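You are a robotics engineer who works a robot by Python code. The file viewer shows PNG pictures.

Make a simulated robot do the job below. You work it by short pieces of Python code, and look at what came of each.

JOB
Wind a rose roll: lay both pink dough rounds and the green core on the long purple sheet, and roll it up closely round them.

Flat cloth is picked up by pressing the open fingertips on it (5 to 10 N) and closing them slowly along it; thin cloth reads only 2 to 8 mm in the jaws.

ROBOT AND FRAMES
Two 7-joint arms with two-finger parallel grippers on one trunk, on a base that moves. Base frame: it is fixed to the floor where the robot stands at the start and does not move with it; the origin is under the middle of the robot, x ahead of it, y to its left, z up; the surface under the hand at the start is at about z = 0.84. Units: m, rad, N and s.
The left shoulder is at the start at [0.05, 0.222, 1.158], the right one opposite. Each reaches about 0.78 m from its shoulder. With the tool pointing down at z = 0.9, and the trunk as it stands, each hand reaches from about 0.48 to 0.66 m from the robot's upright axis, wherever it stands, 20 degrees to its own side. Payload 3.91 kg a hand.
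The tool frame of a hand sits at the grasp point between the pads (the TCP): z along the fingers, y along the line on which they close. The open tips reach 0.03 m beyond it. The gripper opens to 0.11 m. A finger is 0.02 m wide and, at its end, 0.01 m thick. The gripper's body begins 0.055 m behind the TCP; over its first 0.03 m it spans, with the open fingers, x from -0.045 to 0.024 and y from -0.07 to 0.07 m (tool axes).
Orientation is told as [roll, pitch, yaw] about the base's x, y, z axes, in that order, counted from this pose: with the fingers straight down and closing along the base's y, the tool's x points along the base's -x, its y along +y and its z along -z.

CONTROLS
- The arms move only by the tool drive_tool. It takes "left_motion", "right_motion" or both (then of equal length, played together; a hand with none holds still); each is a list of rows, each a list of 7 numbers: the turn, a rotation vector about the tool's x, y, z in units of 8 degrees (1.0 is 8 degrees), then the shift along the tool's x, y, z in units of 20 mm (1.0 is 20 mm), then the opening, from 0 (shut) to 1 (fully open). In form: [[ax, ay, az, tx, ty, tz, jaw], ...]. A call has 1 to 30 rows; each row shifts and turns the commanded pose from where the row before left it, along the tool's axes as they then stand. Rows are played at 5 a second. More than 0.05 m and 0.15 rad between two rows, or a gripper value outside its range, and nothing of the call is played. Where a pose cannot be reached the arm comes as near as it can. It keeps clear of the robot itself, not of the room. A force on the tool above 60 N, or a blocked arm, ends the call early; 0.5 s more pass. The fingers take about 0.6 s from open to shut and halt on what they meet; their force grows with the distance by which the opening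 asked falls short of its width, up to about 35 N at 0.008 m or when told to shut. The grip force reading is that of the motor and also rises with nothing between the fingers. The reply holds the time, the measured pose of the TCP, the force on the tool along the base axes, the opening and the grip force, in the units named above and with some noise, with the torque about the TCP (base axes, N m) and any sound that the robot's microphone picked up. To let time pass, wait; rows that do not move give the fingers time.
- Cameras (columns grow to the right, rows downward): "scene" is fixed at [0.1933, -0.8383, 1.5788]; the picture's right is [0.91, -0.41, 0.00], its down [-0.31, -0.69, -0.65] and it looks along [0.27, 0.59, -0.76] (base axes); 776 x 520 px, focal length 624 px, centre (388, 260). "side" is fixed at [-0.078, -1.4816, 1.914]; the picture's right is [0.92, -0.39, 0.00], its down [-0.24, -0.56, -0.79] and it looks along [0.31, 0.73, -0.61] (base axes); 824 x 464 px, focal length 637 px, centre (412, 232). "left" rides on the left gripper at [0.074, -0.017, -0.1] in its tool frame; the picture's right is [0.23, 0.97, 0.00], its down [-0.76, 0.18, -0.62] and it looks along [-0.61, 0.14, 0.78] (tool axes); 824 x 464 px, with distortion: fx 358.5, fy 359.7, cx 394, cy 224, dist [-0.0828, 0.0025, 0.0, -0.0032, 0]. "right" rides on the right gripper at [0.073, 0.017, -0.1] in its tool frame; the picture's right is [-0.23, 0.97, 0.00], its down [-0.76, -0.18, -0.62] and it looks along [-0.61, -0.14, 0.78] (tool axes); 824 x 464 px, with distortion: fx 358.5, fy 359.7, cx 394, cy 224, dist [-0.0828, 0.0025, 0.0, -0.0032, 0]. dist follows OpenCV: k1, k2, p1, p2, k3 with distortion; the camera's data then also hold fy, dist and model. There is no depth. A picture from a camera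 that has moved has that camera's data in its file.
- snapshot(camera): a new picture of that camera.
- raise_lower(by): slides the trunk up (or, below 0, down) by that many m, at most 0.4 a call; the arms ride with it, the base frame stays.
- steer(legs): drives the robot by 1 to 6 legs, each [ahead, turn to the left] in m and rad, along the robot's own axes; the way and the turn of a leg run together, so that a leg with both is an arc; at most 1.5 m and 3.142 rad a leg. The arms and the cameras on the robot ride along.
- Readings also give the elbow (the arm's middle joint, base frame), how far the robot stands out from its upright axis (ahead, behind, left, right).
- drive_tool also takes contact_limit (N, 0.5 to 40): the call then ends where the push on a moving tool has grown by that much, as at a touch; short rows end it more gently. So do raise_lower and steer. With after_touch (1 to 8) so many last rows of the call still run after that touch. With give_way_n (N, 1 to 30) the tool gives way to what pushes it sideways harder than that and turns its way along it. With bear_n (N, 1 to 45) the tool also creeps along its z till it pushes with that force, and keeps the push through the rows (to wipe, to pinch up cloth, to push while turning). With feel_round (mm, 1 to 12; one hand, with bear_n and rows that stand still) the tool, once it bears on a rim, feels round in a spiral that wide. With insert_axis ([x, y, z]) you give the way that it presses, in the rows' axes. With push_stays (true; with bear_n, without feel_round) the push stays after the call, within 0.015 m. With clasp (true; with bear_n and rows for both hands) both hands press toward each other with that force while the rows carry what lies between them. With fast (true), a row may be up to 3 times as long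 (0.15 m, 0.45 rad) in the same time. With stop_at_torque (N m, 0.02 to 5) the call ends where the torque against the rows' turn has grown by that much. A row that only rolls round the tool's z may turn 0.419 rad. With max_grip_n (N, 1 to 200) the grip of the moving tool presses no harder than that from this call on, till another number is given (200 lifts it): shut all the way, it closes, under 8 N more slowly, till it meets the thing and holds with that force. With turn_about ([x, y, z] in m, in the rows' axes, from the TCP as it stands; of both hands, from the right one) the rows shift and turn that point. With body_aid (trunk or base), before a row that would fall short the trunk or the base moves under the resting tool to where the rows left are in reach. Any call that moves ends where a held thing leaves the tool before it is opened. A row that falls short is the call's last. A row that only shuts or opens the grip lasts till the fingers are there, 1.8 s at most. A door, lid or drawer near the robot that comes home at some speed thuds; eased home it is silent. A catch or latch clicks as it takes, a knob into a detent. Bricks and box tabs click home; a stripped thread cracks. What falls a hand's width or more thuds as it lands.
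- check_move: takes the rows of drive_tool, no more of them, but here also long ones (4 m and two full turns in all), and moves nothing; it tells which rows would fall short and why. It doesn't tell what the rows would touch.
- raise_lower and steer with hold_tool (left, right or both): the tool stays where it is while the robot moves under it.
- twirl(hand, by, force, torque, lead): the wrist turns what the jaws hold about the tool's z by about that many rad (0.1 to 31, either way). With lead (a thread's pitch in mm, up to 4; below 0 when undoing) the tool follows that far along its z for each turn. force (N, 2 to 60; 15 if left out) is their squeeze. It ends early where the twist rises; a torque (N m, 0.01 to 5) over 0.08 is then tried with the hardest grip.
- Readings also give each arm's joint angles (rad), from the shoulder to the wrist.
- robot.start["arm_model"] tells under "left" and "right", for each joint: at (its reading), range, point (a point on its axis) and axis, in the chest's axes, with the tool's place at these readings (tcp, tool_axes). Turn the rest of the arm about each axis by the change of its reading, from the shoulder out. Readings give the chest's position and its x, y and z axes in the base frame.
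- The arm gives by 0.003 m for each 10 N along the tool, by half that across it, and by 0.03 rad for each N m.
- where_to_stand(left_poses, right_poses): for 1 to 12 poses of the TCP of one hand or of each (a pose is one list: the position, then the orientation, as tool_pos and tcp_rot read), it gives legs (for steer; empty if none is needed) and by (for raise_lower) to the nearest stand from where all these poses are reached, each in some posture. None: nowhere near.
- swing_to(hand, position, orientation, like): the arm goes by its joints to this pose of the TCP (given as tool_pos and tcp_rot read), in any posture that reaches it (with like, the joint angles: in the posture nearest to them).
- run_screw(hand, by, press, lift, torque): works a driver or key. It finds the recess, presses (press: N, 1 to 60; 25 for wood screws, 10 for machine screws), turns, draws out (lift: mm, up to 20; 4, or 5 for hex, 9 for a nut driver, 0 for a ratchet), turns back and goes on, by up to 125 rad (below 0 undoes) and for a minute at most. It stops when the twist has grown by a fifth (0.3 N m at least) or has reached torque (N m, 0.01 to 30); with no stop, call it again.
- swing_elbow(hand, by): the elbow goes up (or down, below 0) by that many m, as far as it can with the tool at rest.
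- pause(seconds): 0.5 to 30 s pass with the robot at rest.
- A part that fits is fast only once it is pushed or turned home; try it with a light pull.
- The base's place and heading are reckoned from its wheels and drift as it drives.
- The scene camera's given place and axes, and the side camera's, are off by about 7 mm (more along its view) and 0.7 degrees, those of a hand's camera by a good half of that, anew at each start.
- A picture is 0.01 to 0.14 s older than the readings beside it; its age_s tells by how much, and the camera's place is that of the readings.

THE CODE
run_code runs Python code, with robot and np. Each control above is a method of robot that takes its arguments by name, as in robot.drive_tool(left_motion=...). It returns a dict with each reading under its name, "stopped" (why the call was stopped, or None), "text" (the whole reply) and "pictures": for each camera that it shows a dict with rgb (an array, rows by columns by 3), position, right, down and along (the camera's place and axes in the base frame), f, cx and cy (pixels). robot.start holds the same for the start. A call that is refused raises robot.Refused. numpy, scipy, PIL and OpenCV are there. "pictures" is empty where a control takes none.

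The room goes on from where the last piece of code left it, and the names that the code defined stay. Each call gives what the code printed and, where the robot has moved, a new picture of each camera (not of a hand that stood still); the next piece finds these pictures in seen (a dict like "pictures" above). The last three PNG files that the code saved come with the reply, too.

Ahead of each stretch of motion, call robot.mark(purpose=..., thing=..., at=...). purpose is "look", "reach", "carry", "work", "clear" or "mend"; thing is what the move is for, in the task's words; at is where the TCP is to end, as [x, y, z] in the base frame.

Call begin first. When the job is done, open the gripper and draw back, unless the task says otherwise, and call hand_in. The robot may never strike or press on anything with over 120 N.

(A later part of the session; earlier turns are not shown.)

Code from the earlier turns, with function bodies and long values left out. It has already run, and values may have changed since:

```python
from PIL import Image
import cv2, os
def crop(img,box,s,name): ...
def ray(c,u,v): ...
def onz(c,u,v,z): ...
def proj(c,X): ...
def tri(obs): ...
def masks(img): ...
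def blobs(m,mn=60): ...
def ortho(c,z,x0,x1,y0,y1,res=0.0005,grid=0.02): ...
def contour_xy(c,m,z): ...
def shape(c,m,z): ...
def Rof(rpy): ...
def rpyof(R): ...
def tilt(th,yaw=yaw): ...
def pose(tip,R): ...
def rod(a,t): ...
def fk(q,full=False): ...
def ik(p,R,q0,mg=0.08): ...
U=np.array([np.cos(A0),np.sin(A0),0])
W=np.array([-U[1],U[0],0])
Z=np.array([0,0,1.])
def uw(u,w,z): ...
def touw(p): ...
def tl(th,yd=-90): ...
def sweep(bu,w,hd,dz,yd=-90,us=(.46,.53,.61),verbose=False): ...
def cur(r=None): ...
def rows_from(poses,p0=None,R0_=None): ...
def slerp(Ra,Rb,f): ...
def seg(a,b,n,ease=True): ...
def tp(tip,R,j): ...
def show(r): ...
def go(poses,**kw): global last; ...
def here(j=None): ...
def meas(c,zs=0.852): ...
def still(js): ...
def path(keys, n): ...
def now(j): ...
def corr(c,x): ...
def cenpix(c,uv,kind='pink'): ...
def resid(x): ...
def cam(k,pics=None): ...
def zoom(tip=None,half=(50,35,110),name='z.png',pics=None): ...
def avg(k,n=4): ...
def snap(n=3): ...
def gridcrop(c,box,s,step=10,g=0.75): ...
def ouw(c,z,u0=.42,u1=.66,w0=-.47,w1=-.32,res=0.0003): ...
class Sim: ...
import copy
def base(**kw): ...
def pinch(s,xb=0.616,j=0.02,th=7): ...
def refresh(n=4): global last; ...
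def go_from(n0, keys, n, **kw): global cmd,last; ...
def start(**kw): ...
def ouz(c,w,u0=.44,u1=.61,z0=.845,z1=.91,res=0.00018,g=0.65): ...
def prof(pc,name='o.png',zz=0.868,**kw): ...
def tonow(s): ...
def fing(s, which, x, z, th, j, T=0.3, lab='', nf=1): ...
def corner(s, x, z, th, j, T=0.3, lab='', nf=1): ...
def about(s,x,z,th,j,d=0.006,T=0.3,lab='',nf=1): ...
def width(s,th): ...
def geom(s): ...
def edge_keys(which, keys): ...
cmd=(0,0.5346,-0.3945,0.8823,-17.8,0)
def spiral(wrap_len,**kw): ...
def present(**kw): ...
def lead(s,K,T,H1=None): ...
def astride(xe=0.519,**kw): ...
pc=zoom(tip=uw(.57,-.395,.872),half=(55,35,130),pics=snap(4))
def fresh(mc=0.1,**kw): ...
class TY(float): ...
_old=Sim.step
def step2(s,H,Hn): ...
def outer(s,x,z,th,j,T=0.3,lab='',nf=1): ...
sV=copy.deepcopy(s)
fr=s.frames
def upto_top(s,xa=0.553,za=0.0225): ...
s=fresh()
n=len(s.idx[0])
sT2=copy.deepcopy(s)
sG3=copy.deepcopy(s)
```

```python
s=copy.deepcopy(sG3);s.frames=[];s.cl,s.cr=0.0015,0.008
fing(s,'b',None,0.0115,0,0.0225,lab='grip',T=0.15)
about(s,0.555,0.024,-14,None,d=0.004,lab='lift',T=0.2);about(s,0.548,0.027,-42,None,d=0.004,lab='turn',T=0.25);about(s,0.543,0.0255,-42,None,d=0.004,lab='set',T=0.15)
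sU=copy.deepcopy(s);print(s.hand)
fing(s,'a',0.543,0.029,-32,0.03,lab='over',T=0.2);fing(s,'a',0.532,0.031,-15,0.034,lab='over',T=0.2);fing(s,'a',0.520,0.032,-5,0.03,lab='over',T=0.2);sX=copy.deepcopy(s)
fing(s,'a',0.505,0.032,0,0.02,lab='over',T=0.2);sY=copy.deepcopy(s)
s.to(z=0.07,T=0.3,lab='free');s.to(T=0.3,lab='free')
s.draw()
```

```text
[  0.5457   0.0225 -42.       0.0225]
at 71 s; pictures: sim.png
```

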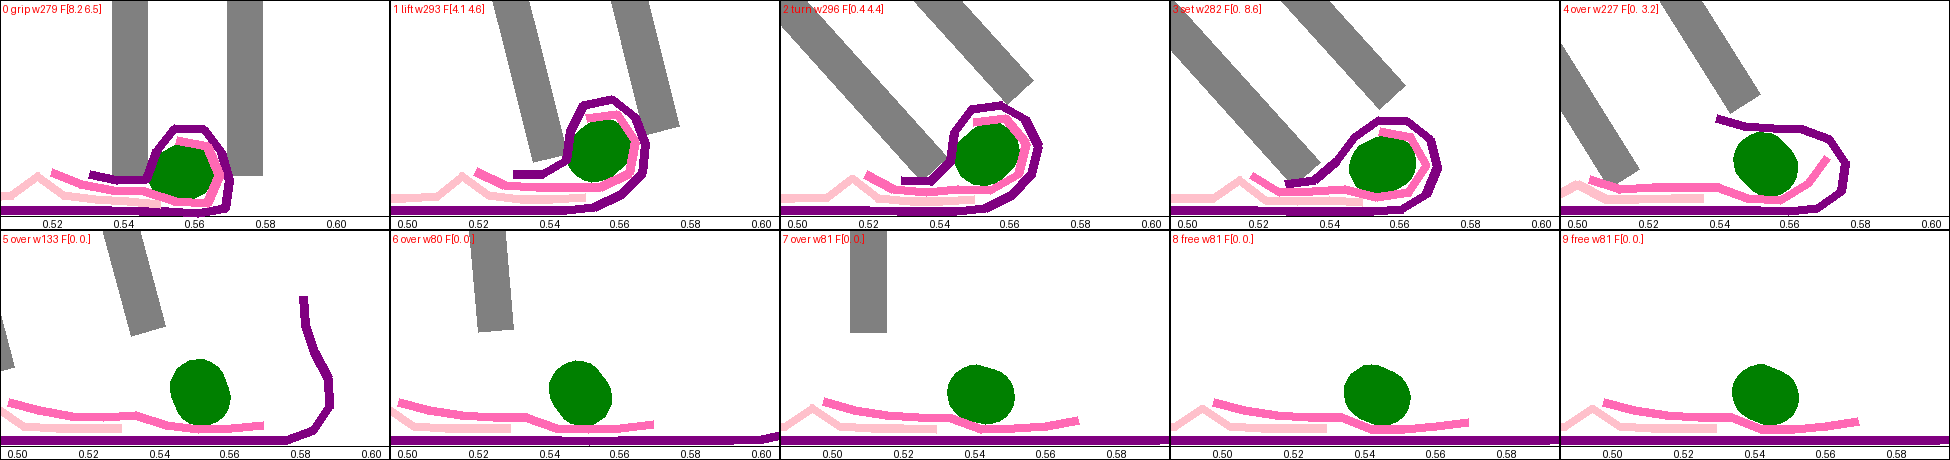

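```python
s=copy.deepcopy(sT2);s.frames=[]
outer(s,None,None,10,0.034,T=0.2,nf=0);outer(s,None,None,20,0.010,T=0.15,nf=0)
fing(s,'a',0.553,0.0225,0,0.010,T=0.15,nf=0);fing(s,'a',0.553,0.022,-35,0.010,T=0.2,nf=0)
corner(s,None,0.0105,-42,0.045,T=0.2,nf=0);corner(s,None,0.0115,0,0.048,T=0.2,nf=0);s.cl,s.cr=0.0015,0.008
sW=copy.deepcopy(s)
fing(s,'b',0.546,0.0115,7,0.04,lab='low',T=0.15);fing(s,'b',0.546,0.012,16,0.023,lab='grip',T=0.2);print(s.hand,s.cx)
about(s,0.556,0.022,-5,None,d=0.007,lab='lift',T=0.2);about(s,0.548,0.027,-42,None,d=0.007,lab='turn',T=0.25);about(s,0.543,0.0265,-42,None,d=0.007,lab='set',T=0.15)
sU=copy.deepcopy(s);print(s.hand)
fing(s,'a',0.545,0.028,-30,0.03,lab='over',T=0.2);fing(s,'a',0.534,0.030,-15,0.034,lab='over',T=0.2);fing(s,'a',0.522,0.031,-5,0.03,lab='over',T=0.2);sX=copy.deepcopy(s)
fing(s,'a',0.507,0.031,0,0.02,lab='over',T=0.2);sY=copy.deepcopy(s)
s.to(z=0.07,T=0.3,lab='free')
s.draw()
```

```text
[ 0.5571  0.0088 16.      0.023 ] [0.5561 0.0125]
[  0.5477   0.0213 -42.       0.023 ]
at 71 s; pictures: sim.png
```

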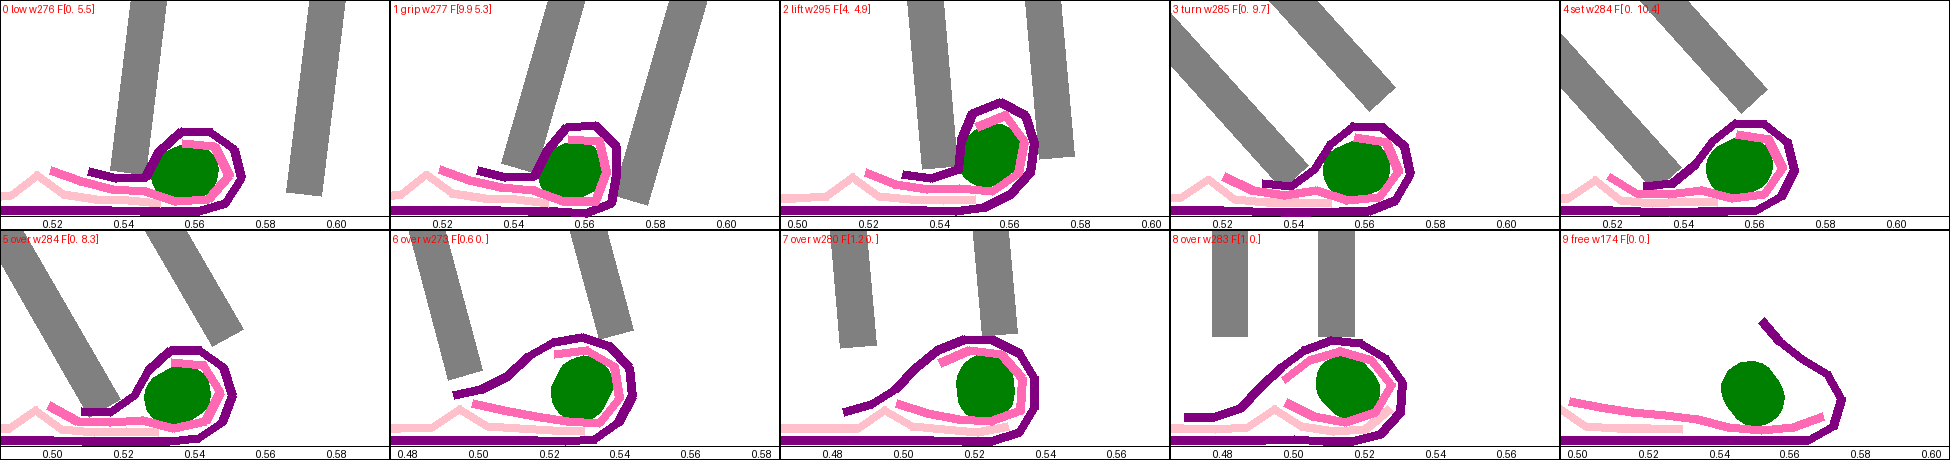

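```python
def gripmorph(s,xb,zb,th0,th1,j0,j1,cl1=0.0045,cr1=0.0062,n=5):
    s.cl=0.;cr0=0.0085
    for i in range(1,n+1):
        f=i/n;th=th0+(th1-th0)*f;s.cl=cl1*f;s.cr=cr0+(cr1-cr0)*f;s.ca=np.pi/2-np.radians(th);s.cw=0
        fing(s,'b',xb,zb,th,j0+(j1-j0)*f,T=0.06,nf=0 if i<n else 1,lab='grip')
fr=[];out={}
for lift in (0.030,0.024):
    s=copy.deepcopy(sW);s.frames=[]
    fing(s,'b',0.546,0.0115,6,0.03,T=0.15,nf=0);gripmorph(s,0.546,0.012,6,14,0.03,0.0185)
    about(s,0.553,lift,8,None,d=0.008,lab='lift',T=0.2);about(s,0.549,lift+0.002,-48,None,d=0.008,lab='turn',T=0.3);about(s,0.541,0.0265,-45,None,d=0.008,lab='set',T=0.15)
    out[lift]=copy.deepcopy(s);print(s.hand)
    fing(s,'a',0.541,0.027,-30,0.028,lab='over',T=0.2);fing(s,'a',0.530,0.028,-15,0.034,lab='over',T=0.2);fing(s,'a',0.518,0.029,-5,0.03,lab='over',T=0.2);out[lift,'x']=copy.deepcopy(s)
    fing(s,'a',0.503,0.030,0,0.02,lab='over',T=0.2);fr+=s.frames
s.draw(fr=fr,cols=4)
```

```text
[  0.5467   0.0208 -45.       0.0185]
[  0.5467   0.0208 -45.       0.0185]
at 71 s; pictures: sim.png
```

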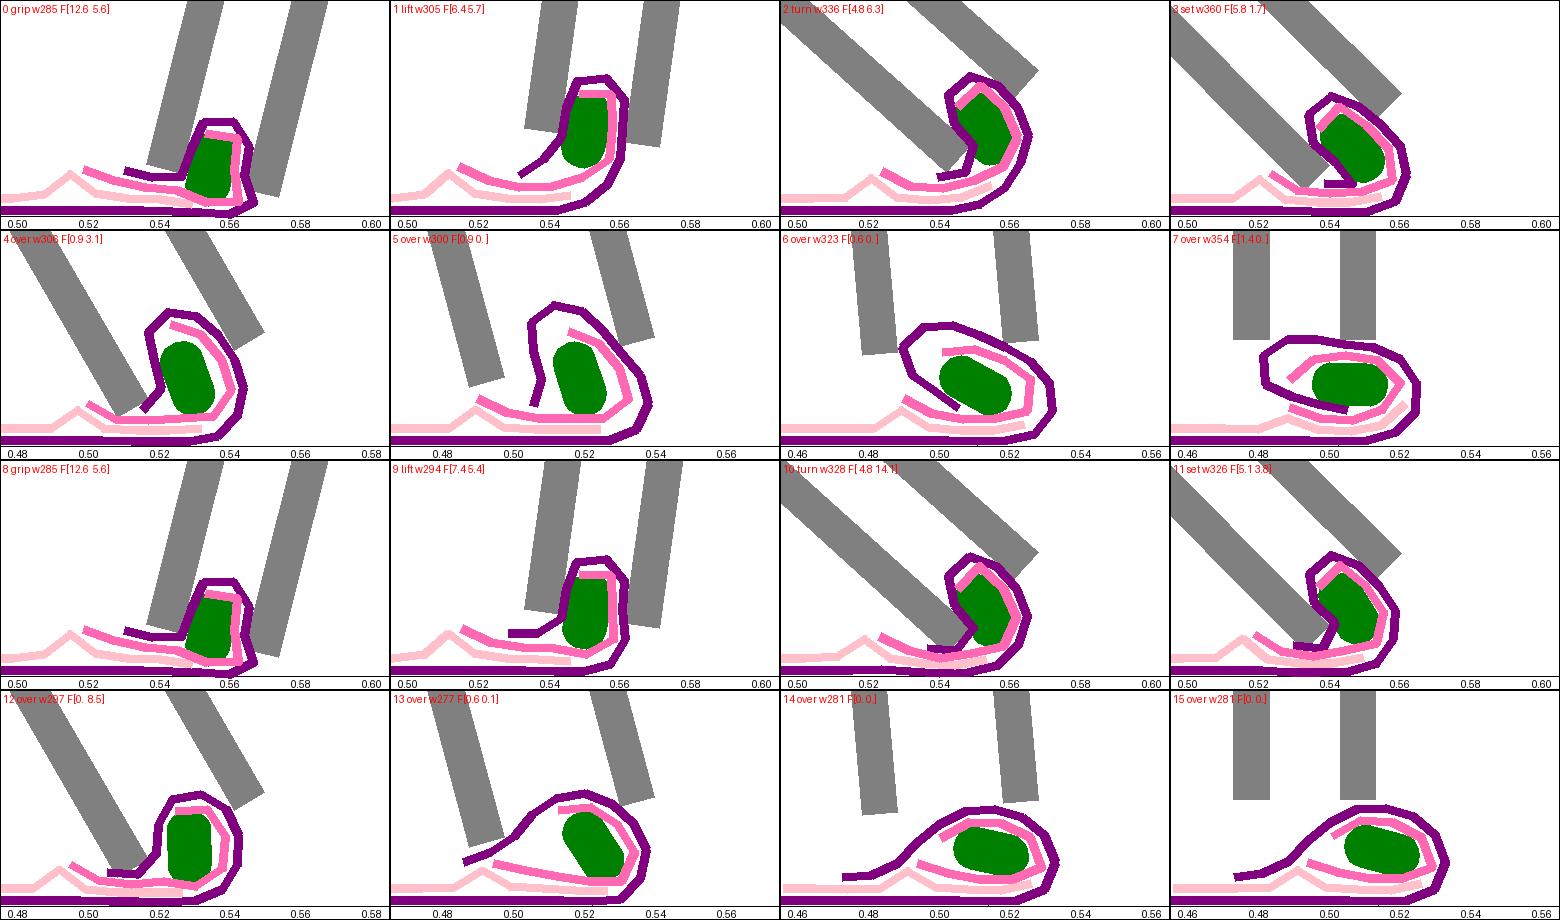

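```python
s=copy.deepcopy(sW);s.frames=[]
fing(s,'b',0.546,0.0115,6,0.03,T=0.15,nf=0);gripmorph(s,0.546,0.012,6,14,0.03,0.0185);sGG=copy.deepcopy(s)
fr=[];out={}
for lift,xs in ((0.040,0.540),(0.034,0.544)):
    s=copy.deepcopy(sGG);s.frames=[]
    about(s,0.549,lift,4,None,d=0.008,lab='lift',T=0.2);about(s,0.547,lift+0.001,-60,None,d=0.008,lab='turn',T=0.35);about(s,xs,0.0325,-58,None,d=0.008,lab='set',T=0.15)
    out[lift]=copy.deepcopy(s);print(s.hand);xa=xs+0.0117
    fing(s,'a',xa-0.006,0.031,-40,0.022,lab='ease',T=0.15);fing(s,'a',xa-0.014,0.026,-15,0.03,lab='ease',T=0.2);fing(s,'a',xa-0.022,0.0245,0,0.034,lab='flat',T=0.2);out[lift,'x']=copy.deepcopy(s)
    s.to(z=0.06,T=0.3,lab='free');s.to(T=0.3,lab='free');fr+=s.frames
s.draw(fr=fr,cols=4)
```

```text
[  0.5468   0.0283 -58.       0.0185]
[  0.5508   0.0283 -58.       0.0185]
at 71 s; pictures: sim.png
```

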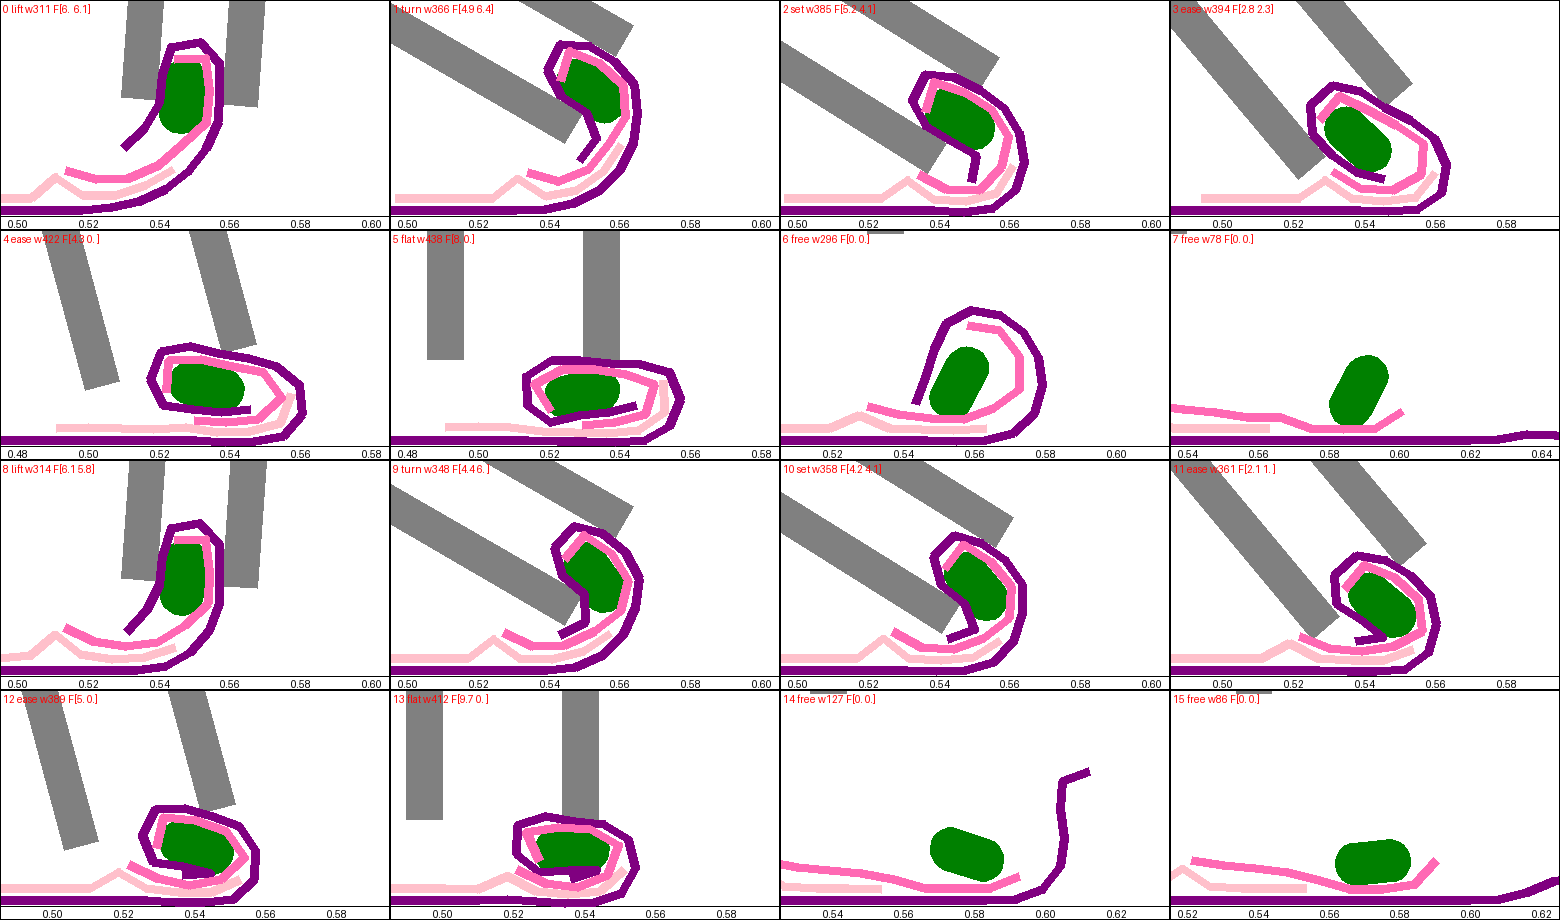

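```python
Image.fromarray(np.hstack([ouw(cam(k,pc),0.855,u0=.54,u1=.66,w0=-.45,w1=-.34,res=0.00015) for k in ('scene','right')])).save('c1.png')
robot.mark(purpose='reach',thing='far end of the purple sheet',at=list(map(float,uw(0.626,-0.395,0.885))))
j=0.030
go_from(cmd,[(0.55,0.605,-0.395,0.893,3,j),(0.8,0.621,-0.395,0.877,4.5,j),(1,0.623,-0.395,0.860,4.5,j)],10)
pc=zoom(half=(45,30,110))
Image.fromarray(ouw(cam('right',pc),0.855,u0=.54,u1=.66,w0=-.45,w1=-.34,res=0.00015)).save('o.png')
```

```text
t 73.6 stop None tip uwz [ 0.6244 -0.3952  0.8593] tilt 4.5 F uwz [0.  0.  0.3] w 0.0301 g 0.1 q [0.822, 1.002, -0.52, 1.035, -2.093, 1.761, -1.515]
at 74 s; pictures: scene, right, side, c1.png, z.png, o.png
```

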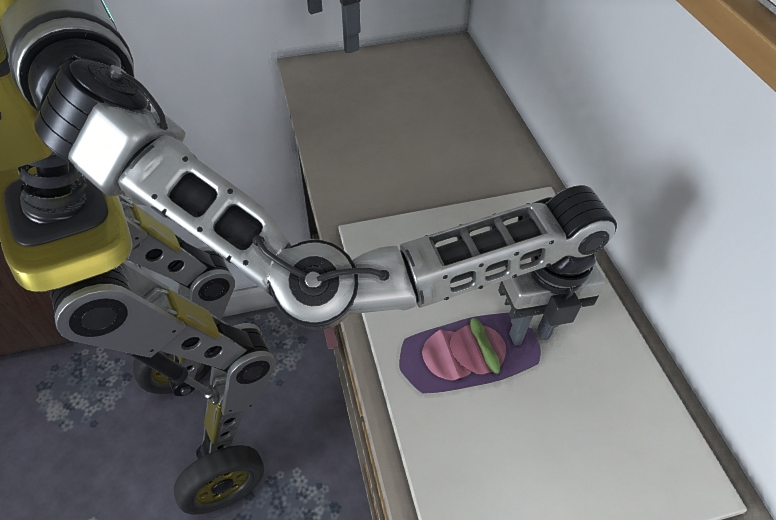

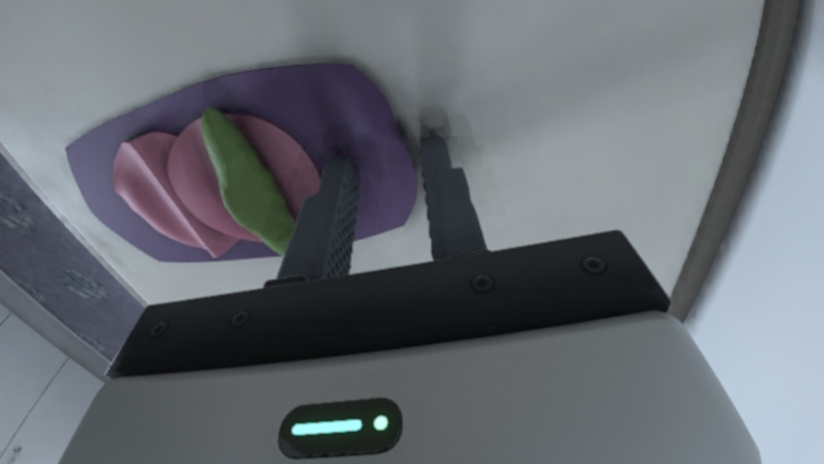

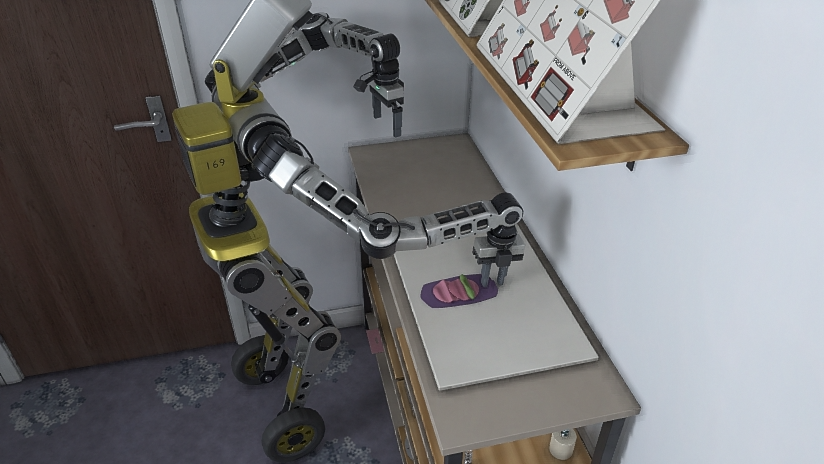

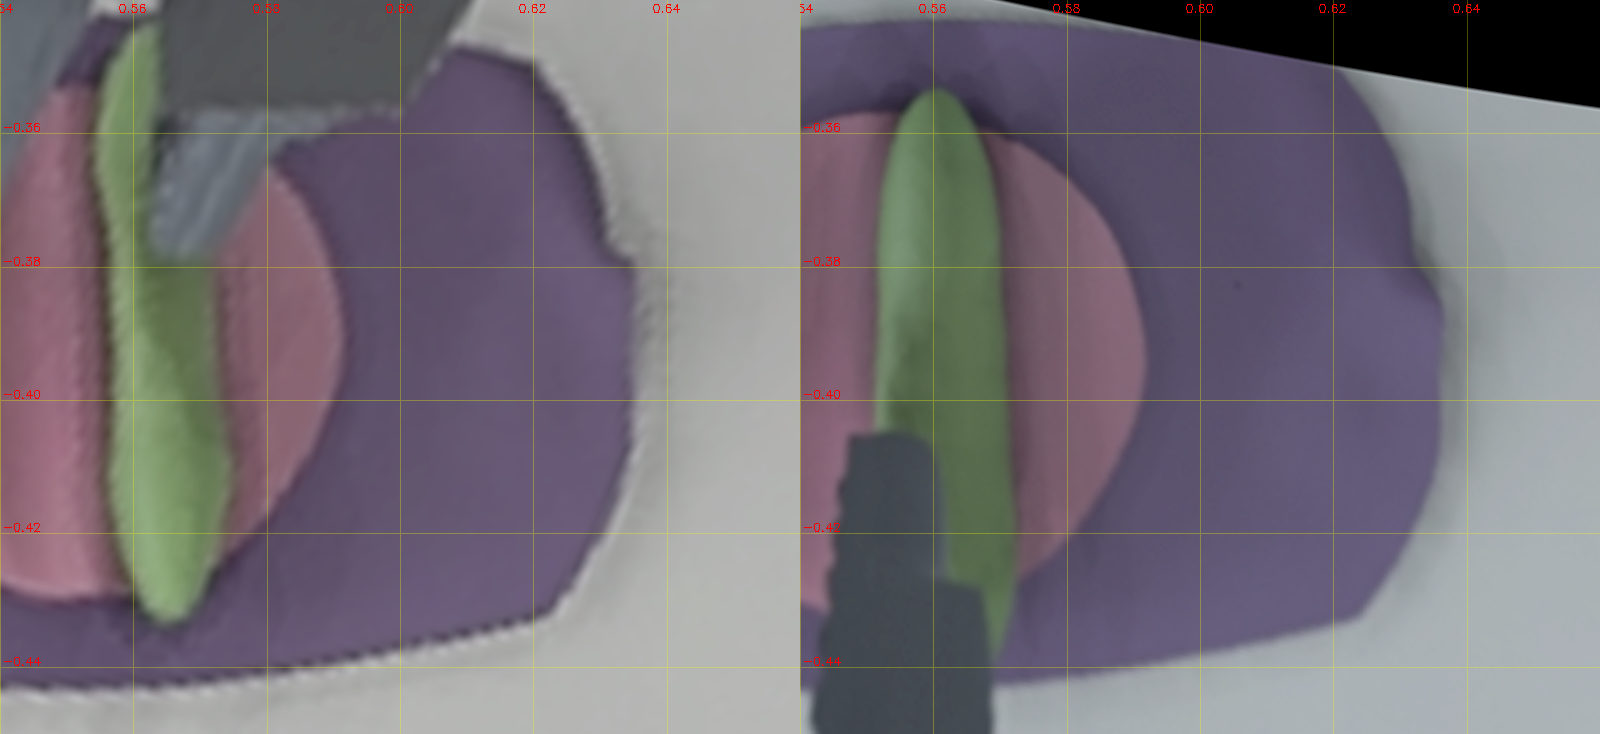

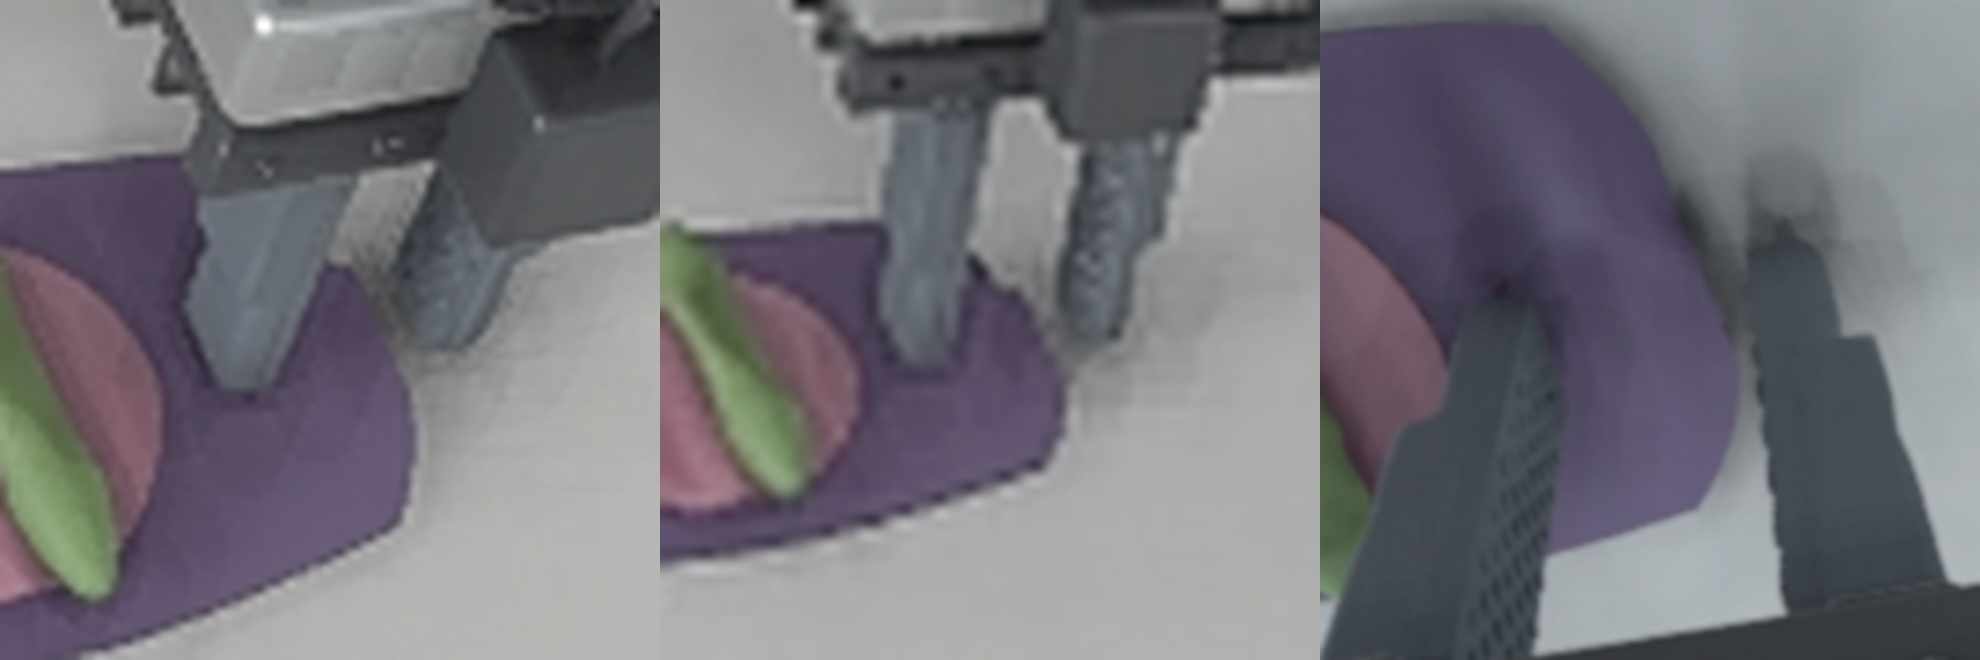

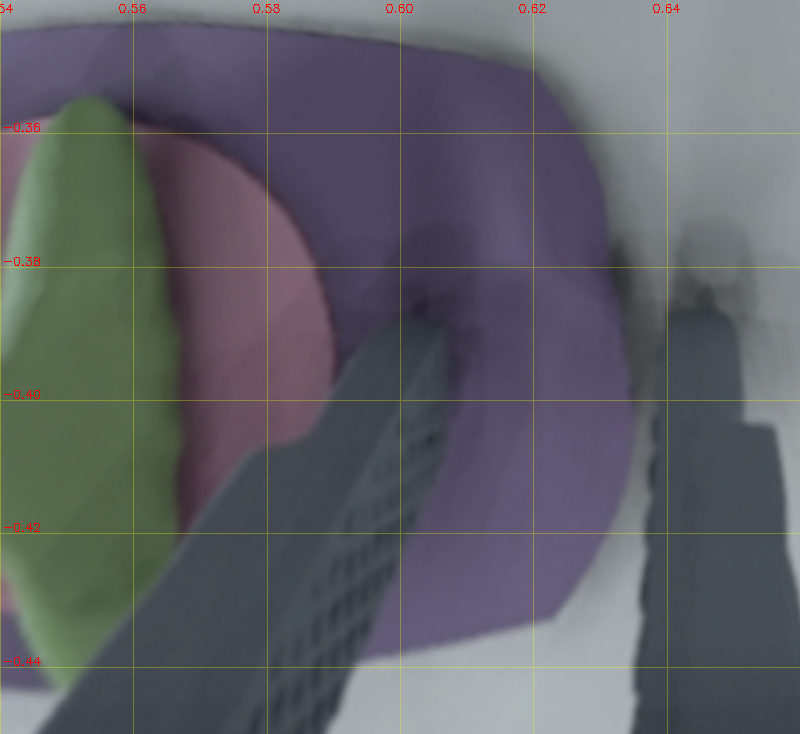

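```python
go_from(cmd,[(1,0.623,-0.395,0.8565,4.5,j)],2)
robot.mark(purpose='work',thing='far end of the purple sheet',at=list(map(float,uw(0.613,-0.395,0.885))))
rows=still([j]*2);js=np.linspace(j,0.003,10)
for a,b in zip(js[:-1],js[1:]):
    d=(a-b)/2;rows.append([0,0,0,0,float(-d*np.cos(np.radians(4.5))/0.02),float(d*np.sin(np.radians(4.5))/0.02),float(b/0.11)])
rows+=still([0,0])
last=robot.drive_tool(right_motion=rows,bear_n=4,max_grip_n=10);show(last)
pc=zoom(half=(35,25,90))
```

```text
t 74.3 stop None tip uwz [ 0.6244 -0.3938  0.8576] tilt 4.3 F uwz [-0.3 -0.2  0.1] w 0.0301 g 0.1 q [0.819, 1.0, -0.522, 1.031, -2.093, 1.754, -1.517]
t 77.4 stop None tip uwz [ 0.6095 -0.3943  0.8562] tilt 4.6 F uwz [2.4 0.  3.4] w 0.0036 g 11.6 q [0.744, 1.045, -0.497, 1.119, -2.044, 1.749, -1.477]
at 77 s; pictures: scene, right, side, z.png
```

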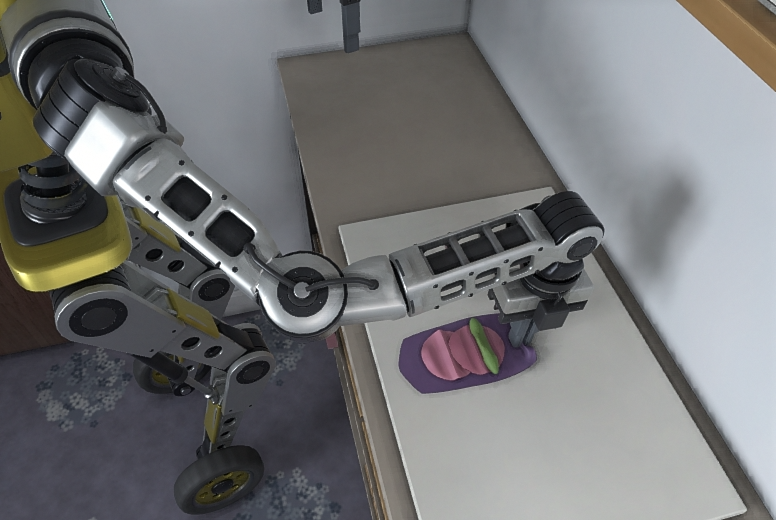

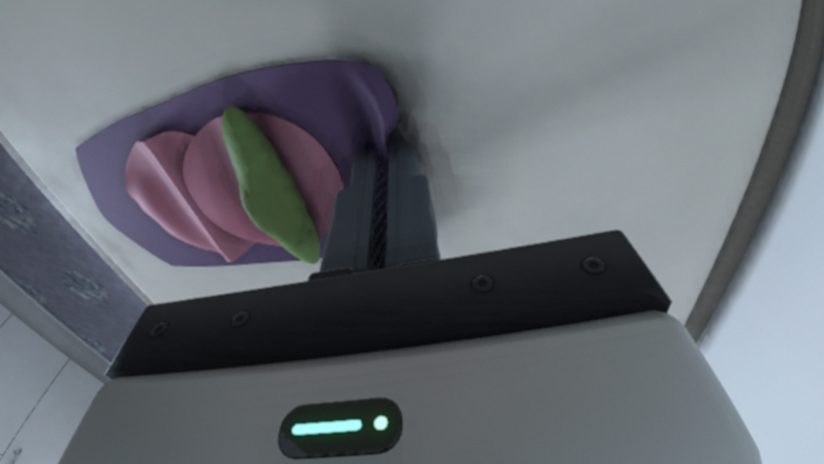

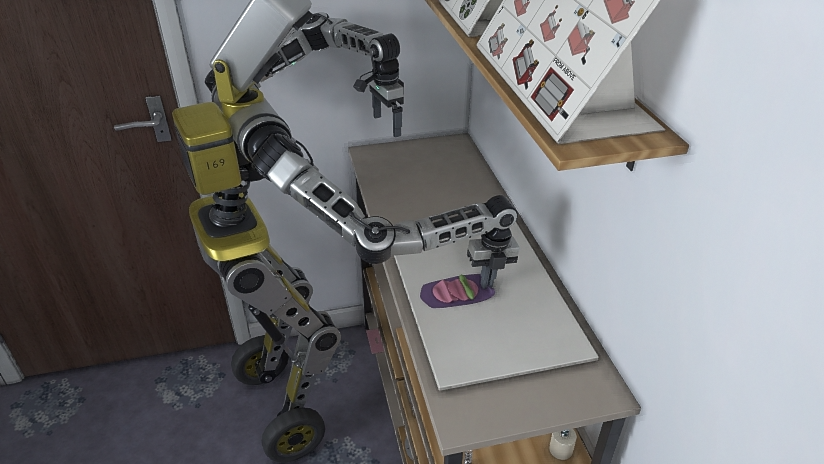

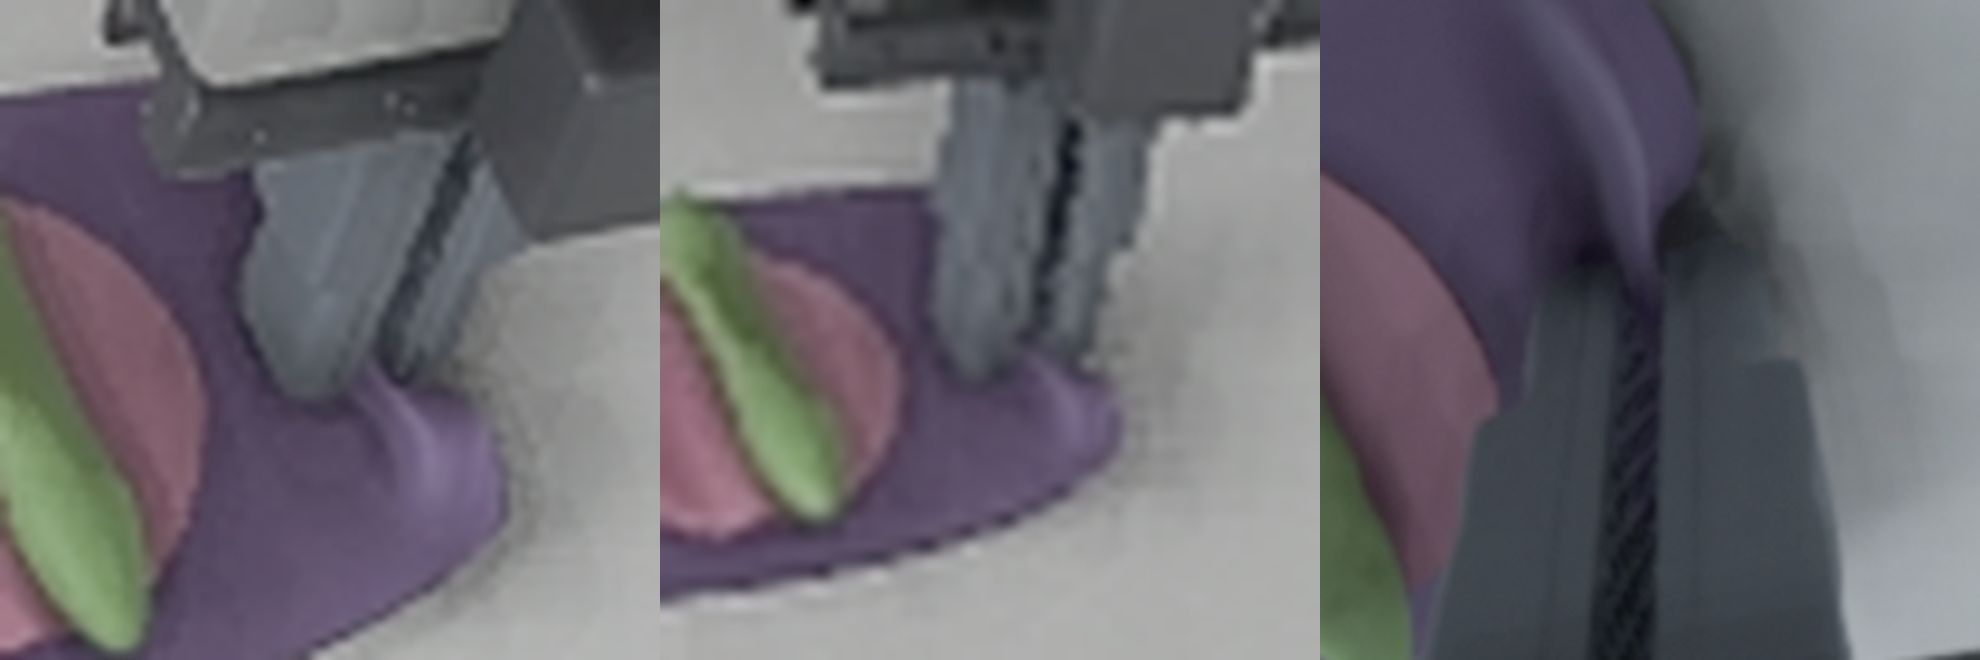

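```python
def core_lines(pics,w=-0.395):
    # tangent lines of the core's cross-section at W=w, from each camera
    out=[]
    for k in pics:
        c=cam(k,pics);m=masks(c['rgb'])['green'];us=np.arange(0.40,0.66,0.0005);zs=np.arange(0.853,0.90,0.0005);Ug,Zg=np.meshgrid(us,zs)
        uv=proj(c,Ug[...,None]*U+w*W+Zg[...,None]*Z).astype(np.float32)
        out.append(cv2.remap(m.astype(np.float32),uv[...,0],uv[...,1],cv2.INTER_LINEAR))
    return np.array(out)
ims=[]
for w in (-0.372,-0.395,-0.418):
    o=core_lines(pc,w);im=(np.stack(o,-1)*255).astype(np.uint8)[::-1,240:400];im=cv2.resize(im,None,fx=4,fy=4,interpolation=cv2.INTER_NEAREST)
    for u in np.arange(0.52,0.60,0.01):x=int((u-0.52)/0.0005*4);cv2.line(im,(x,0),(x,400),(128,128,128),1);cv2.putText(im,f'{u:.2f}',(x,12),0,0.4,(255,255,0),1)
    for z in np.arange(0.86,0.90,0.01):y=int((0.90-z)/0.0005*4);cv2.line(im,(0,y),(640,y),(128,128,128),1);cv2.putText(im,f'{z:.2f}',(0,y),0,0.4,(255,255,0),1)
    ims.append(im)
Image.fromarray(np.hstack(ims)).save('c1.png')
```

```text
at 77 s; pictures: c1.png
```

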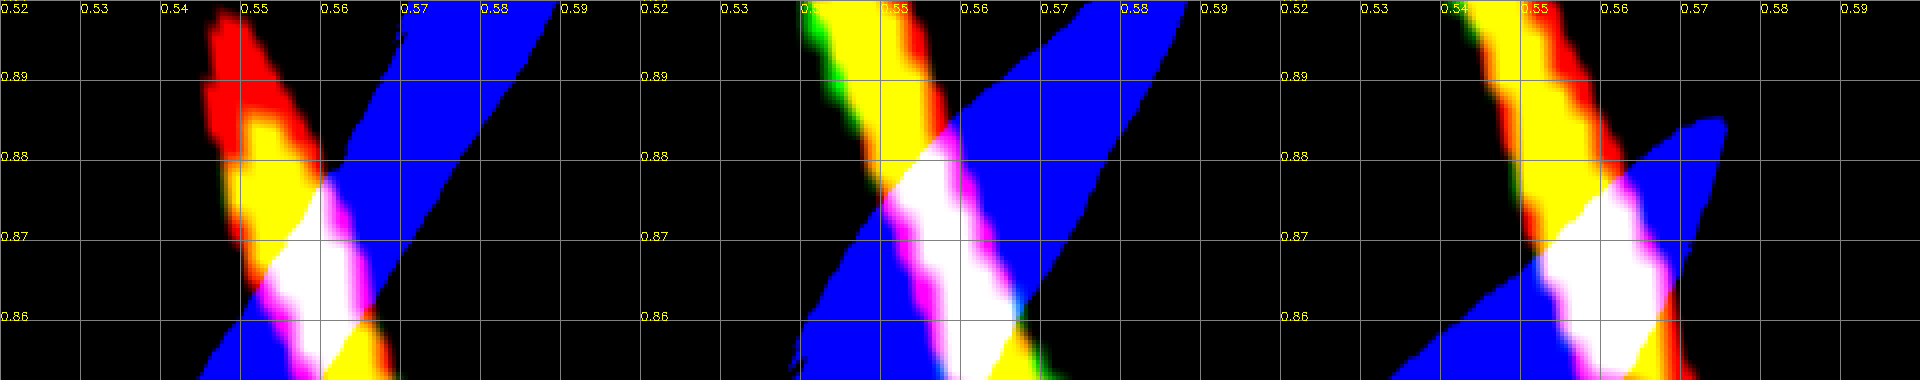

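```python
robot.mark(purpose='work',thing='purple sheet',at=list(map(float,uw(0.542,-0.395,0.905))))
cmd=(0,0.609,-0.3945,0.8552,4.6,0)
go_from(cmd,[(0.22,0.604,-0.395,0.872,0,0),(0.45,0.587,-0.395,0.887,-12,0),(0.7,0.564,-0.395,0.891,-14,0),(1,0.5435,-0.395,0.883,0,0)],16)
go_from(cmd,[(1,0.5415,-0.395,0.870,0,0)],7,contact_limit=2.5)
pc=zoom(tip=uw(.55,-.395,.872),half=(45,30,120),pics=snap(4));prof(pc)
```

```text
t 81.1 stop None tip uwz [ 0.5463 -0.3946  0.8823] tilt -0.2 F uwz [ 0.5 -0.  -0.3] w 0.0035 g 11.3 q [0.19, 1.375, -0.18, 1.588, -1.766, 1.587, -1.262]
t 83.3 stop stopped in row 7 (right hand): the force on the tool changed by as much as was asked; the commanded pose now lies on the row's line, as far along as the tool got tip uwz [ 0.5441 -0.3951  0.8713] tilt -0.3 F uwz [-0.6 -0.8  1.8] w 0.0035 g 11.5 q [0.157, 1.377, -0.183, 1.59, -1.768, 1.548, -1.258]
at 83 s; pictures: scene, right, side, z.png, o.png
```

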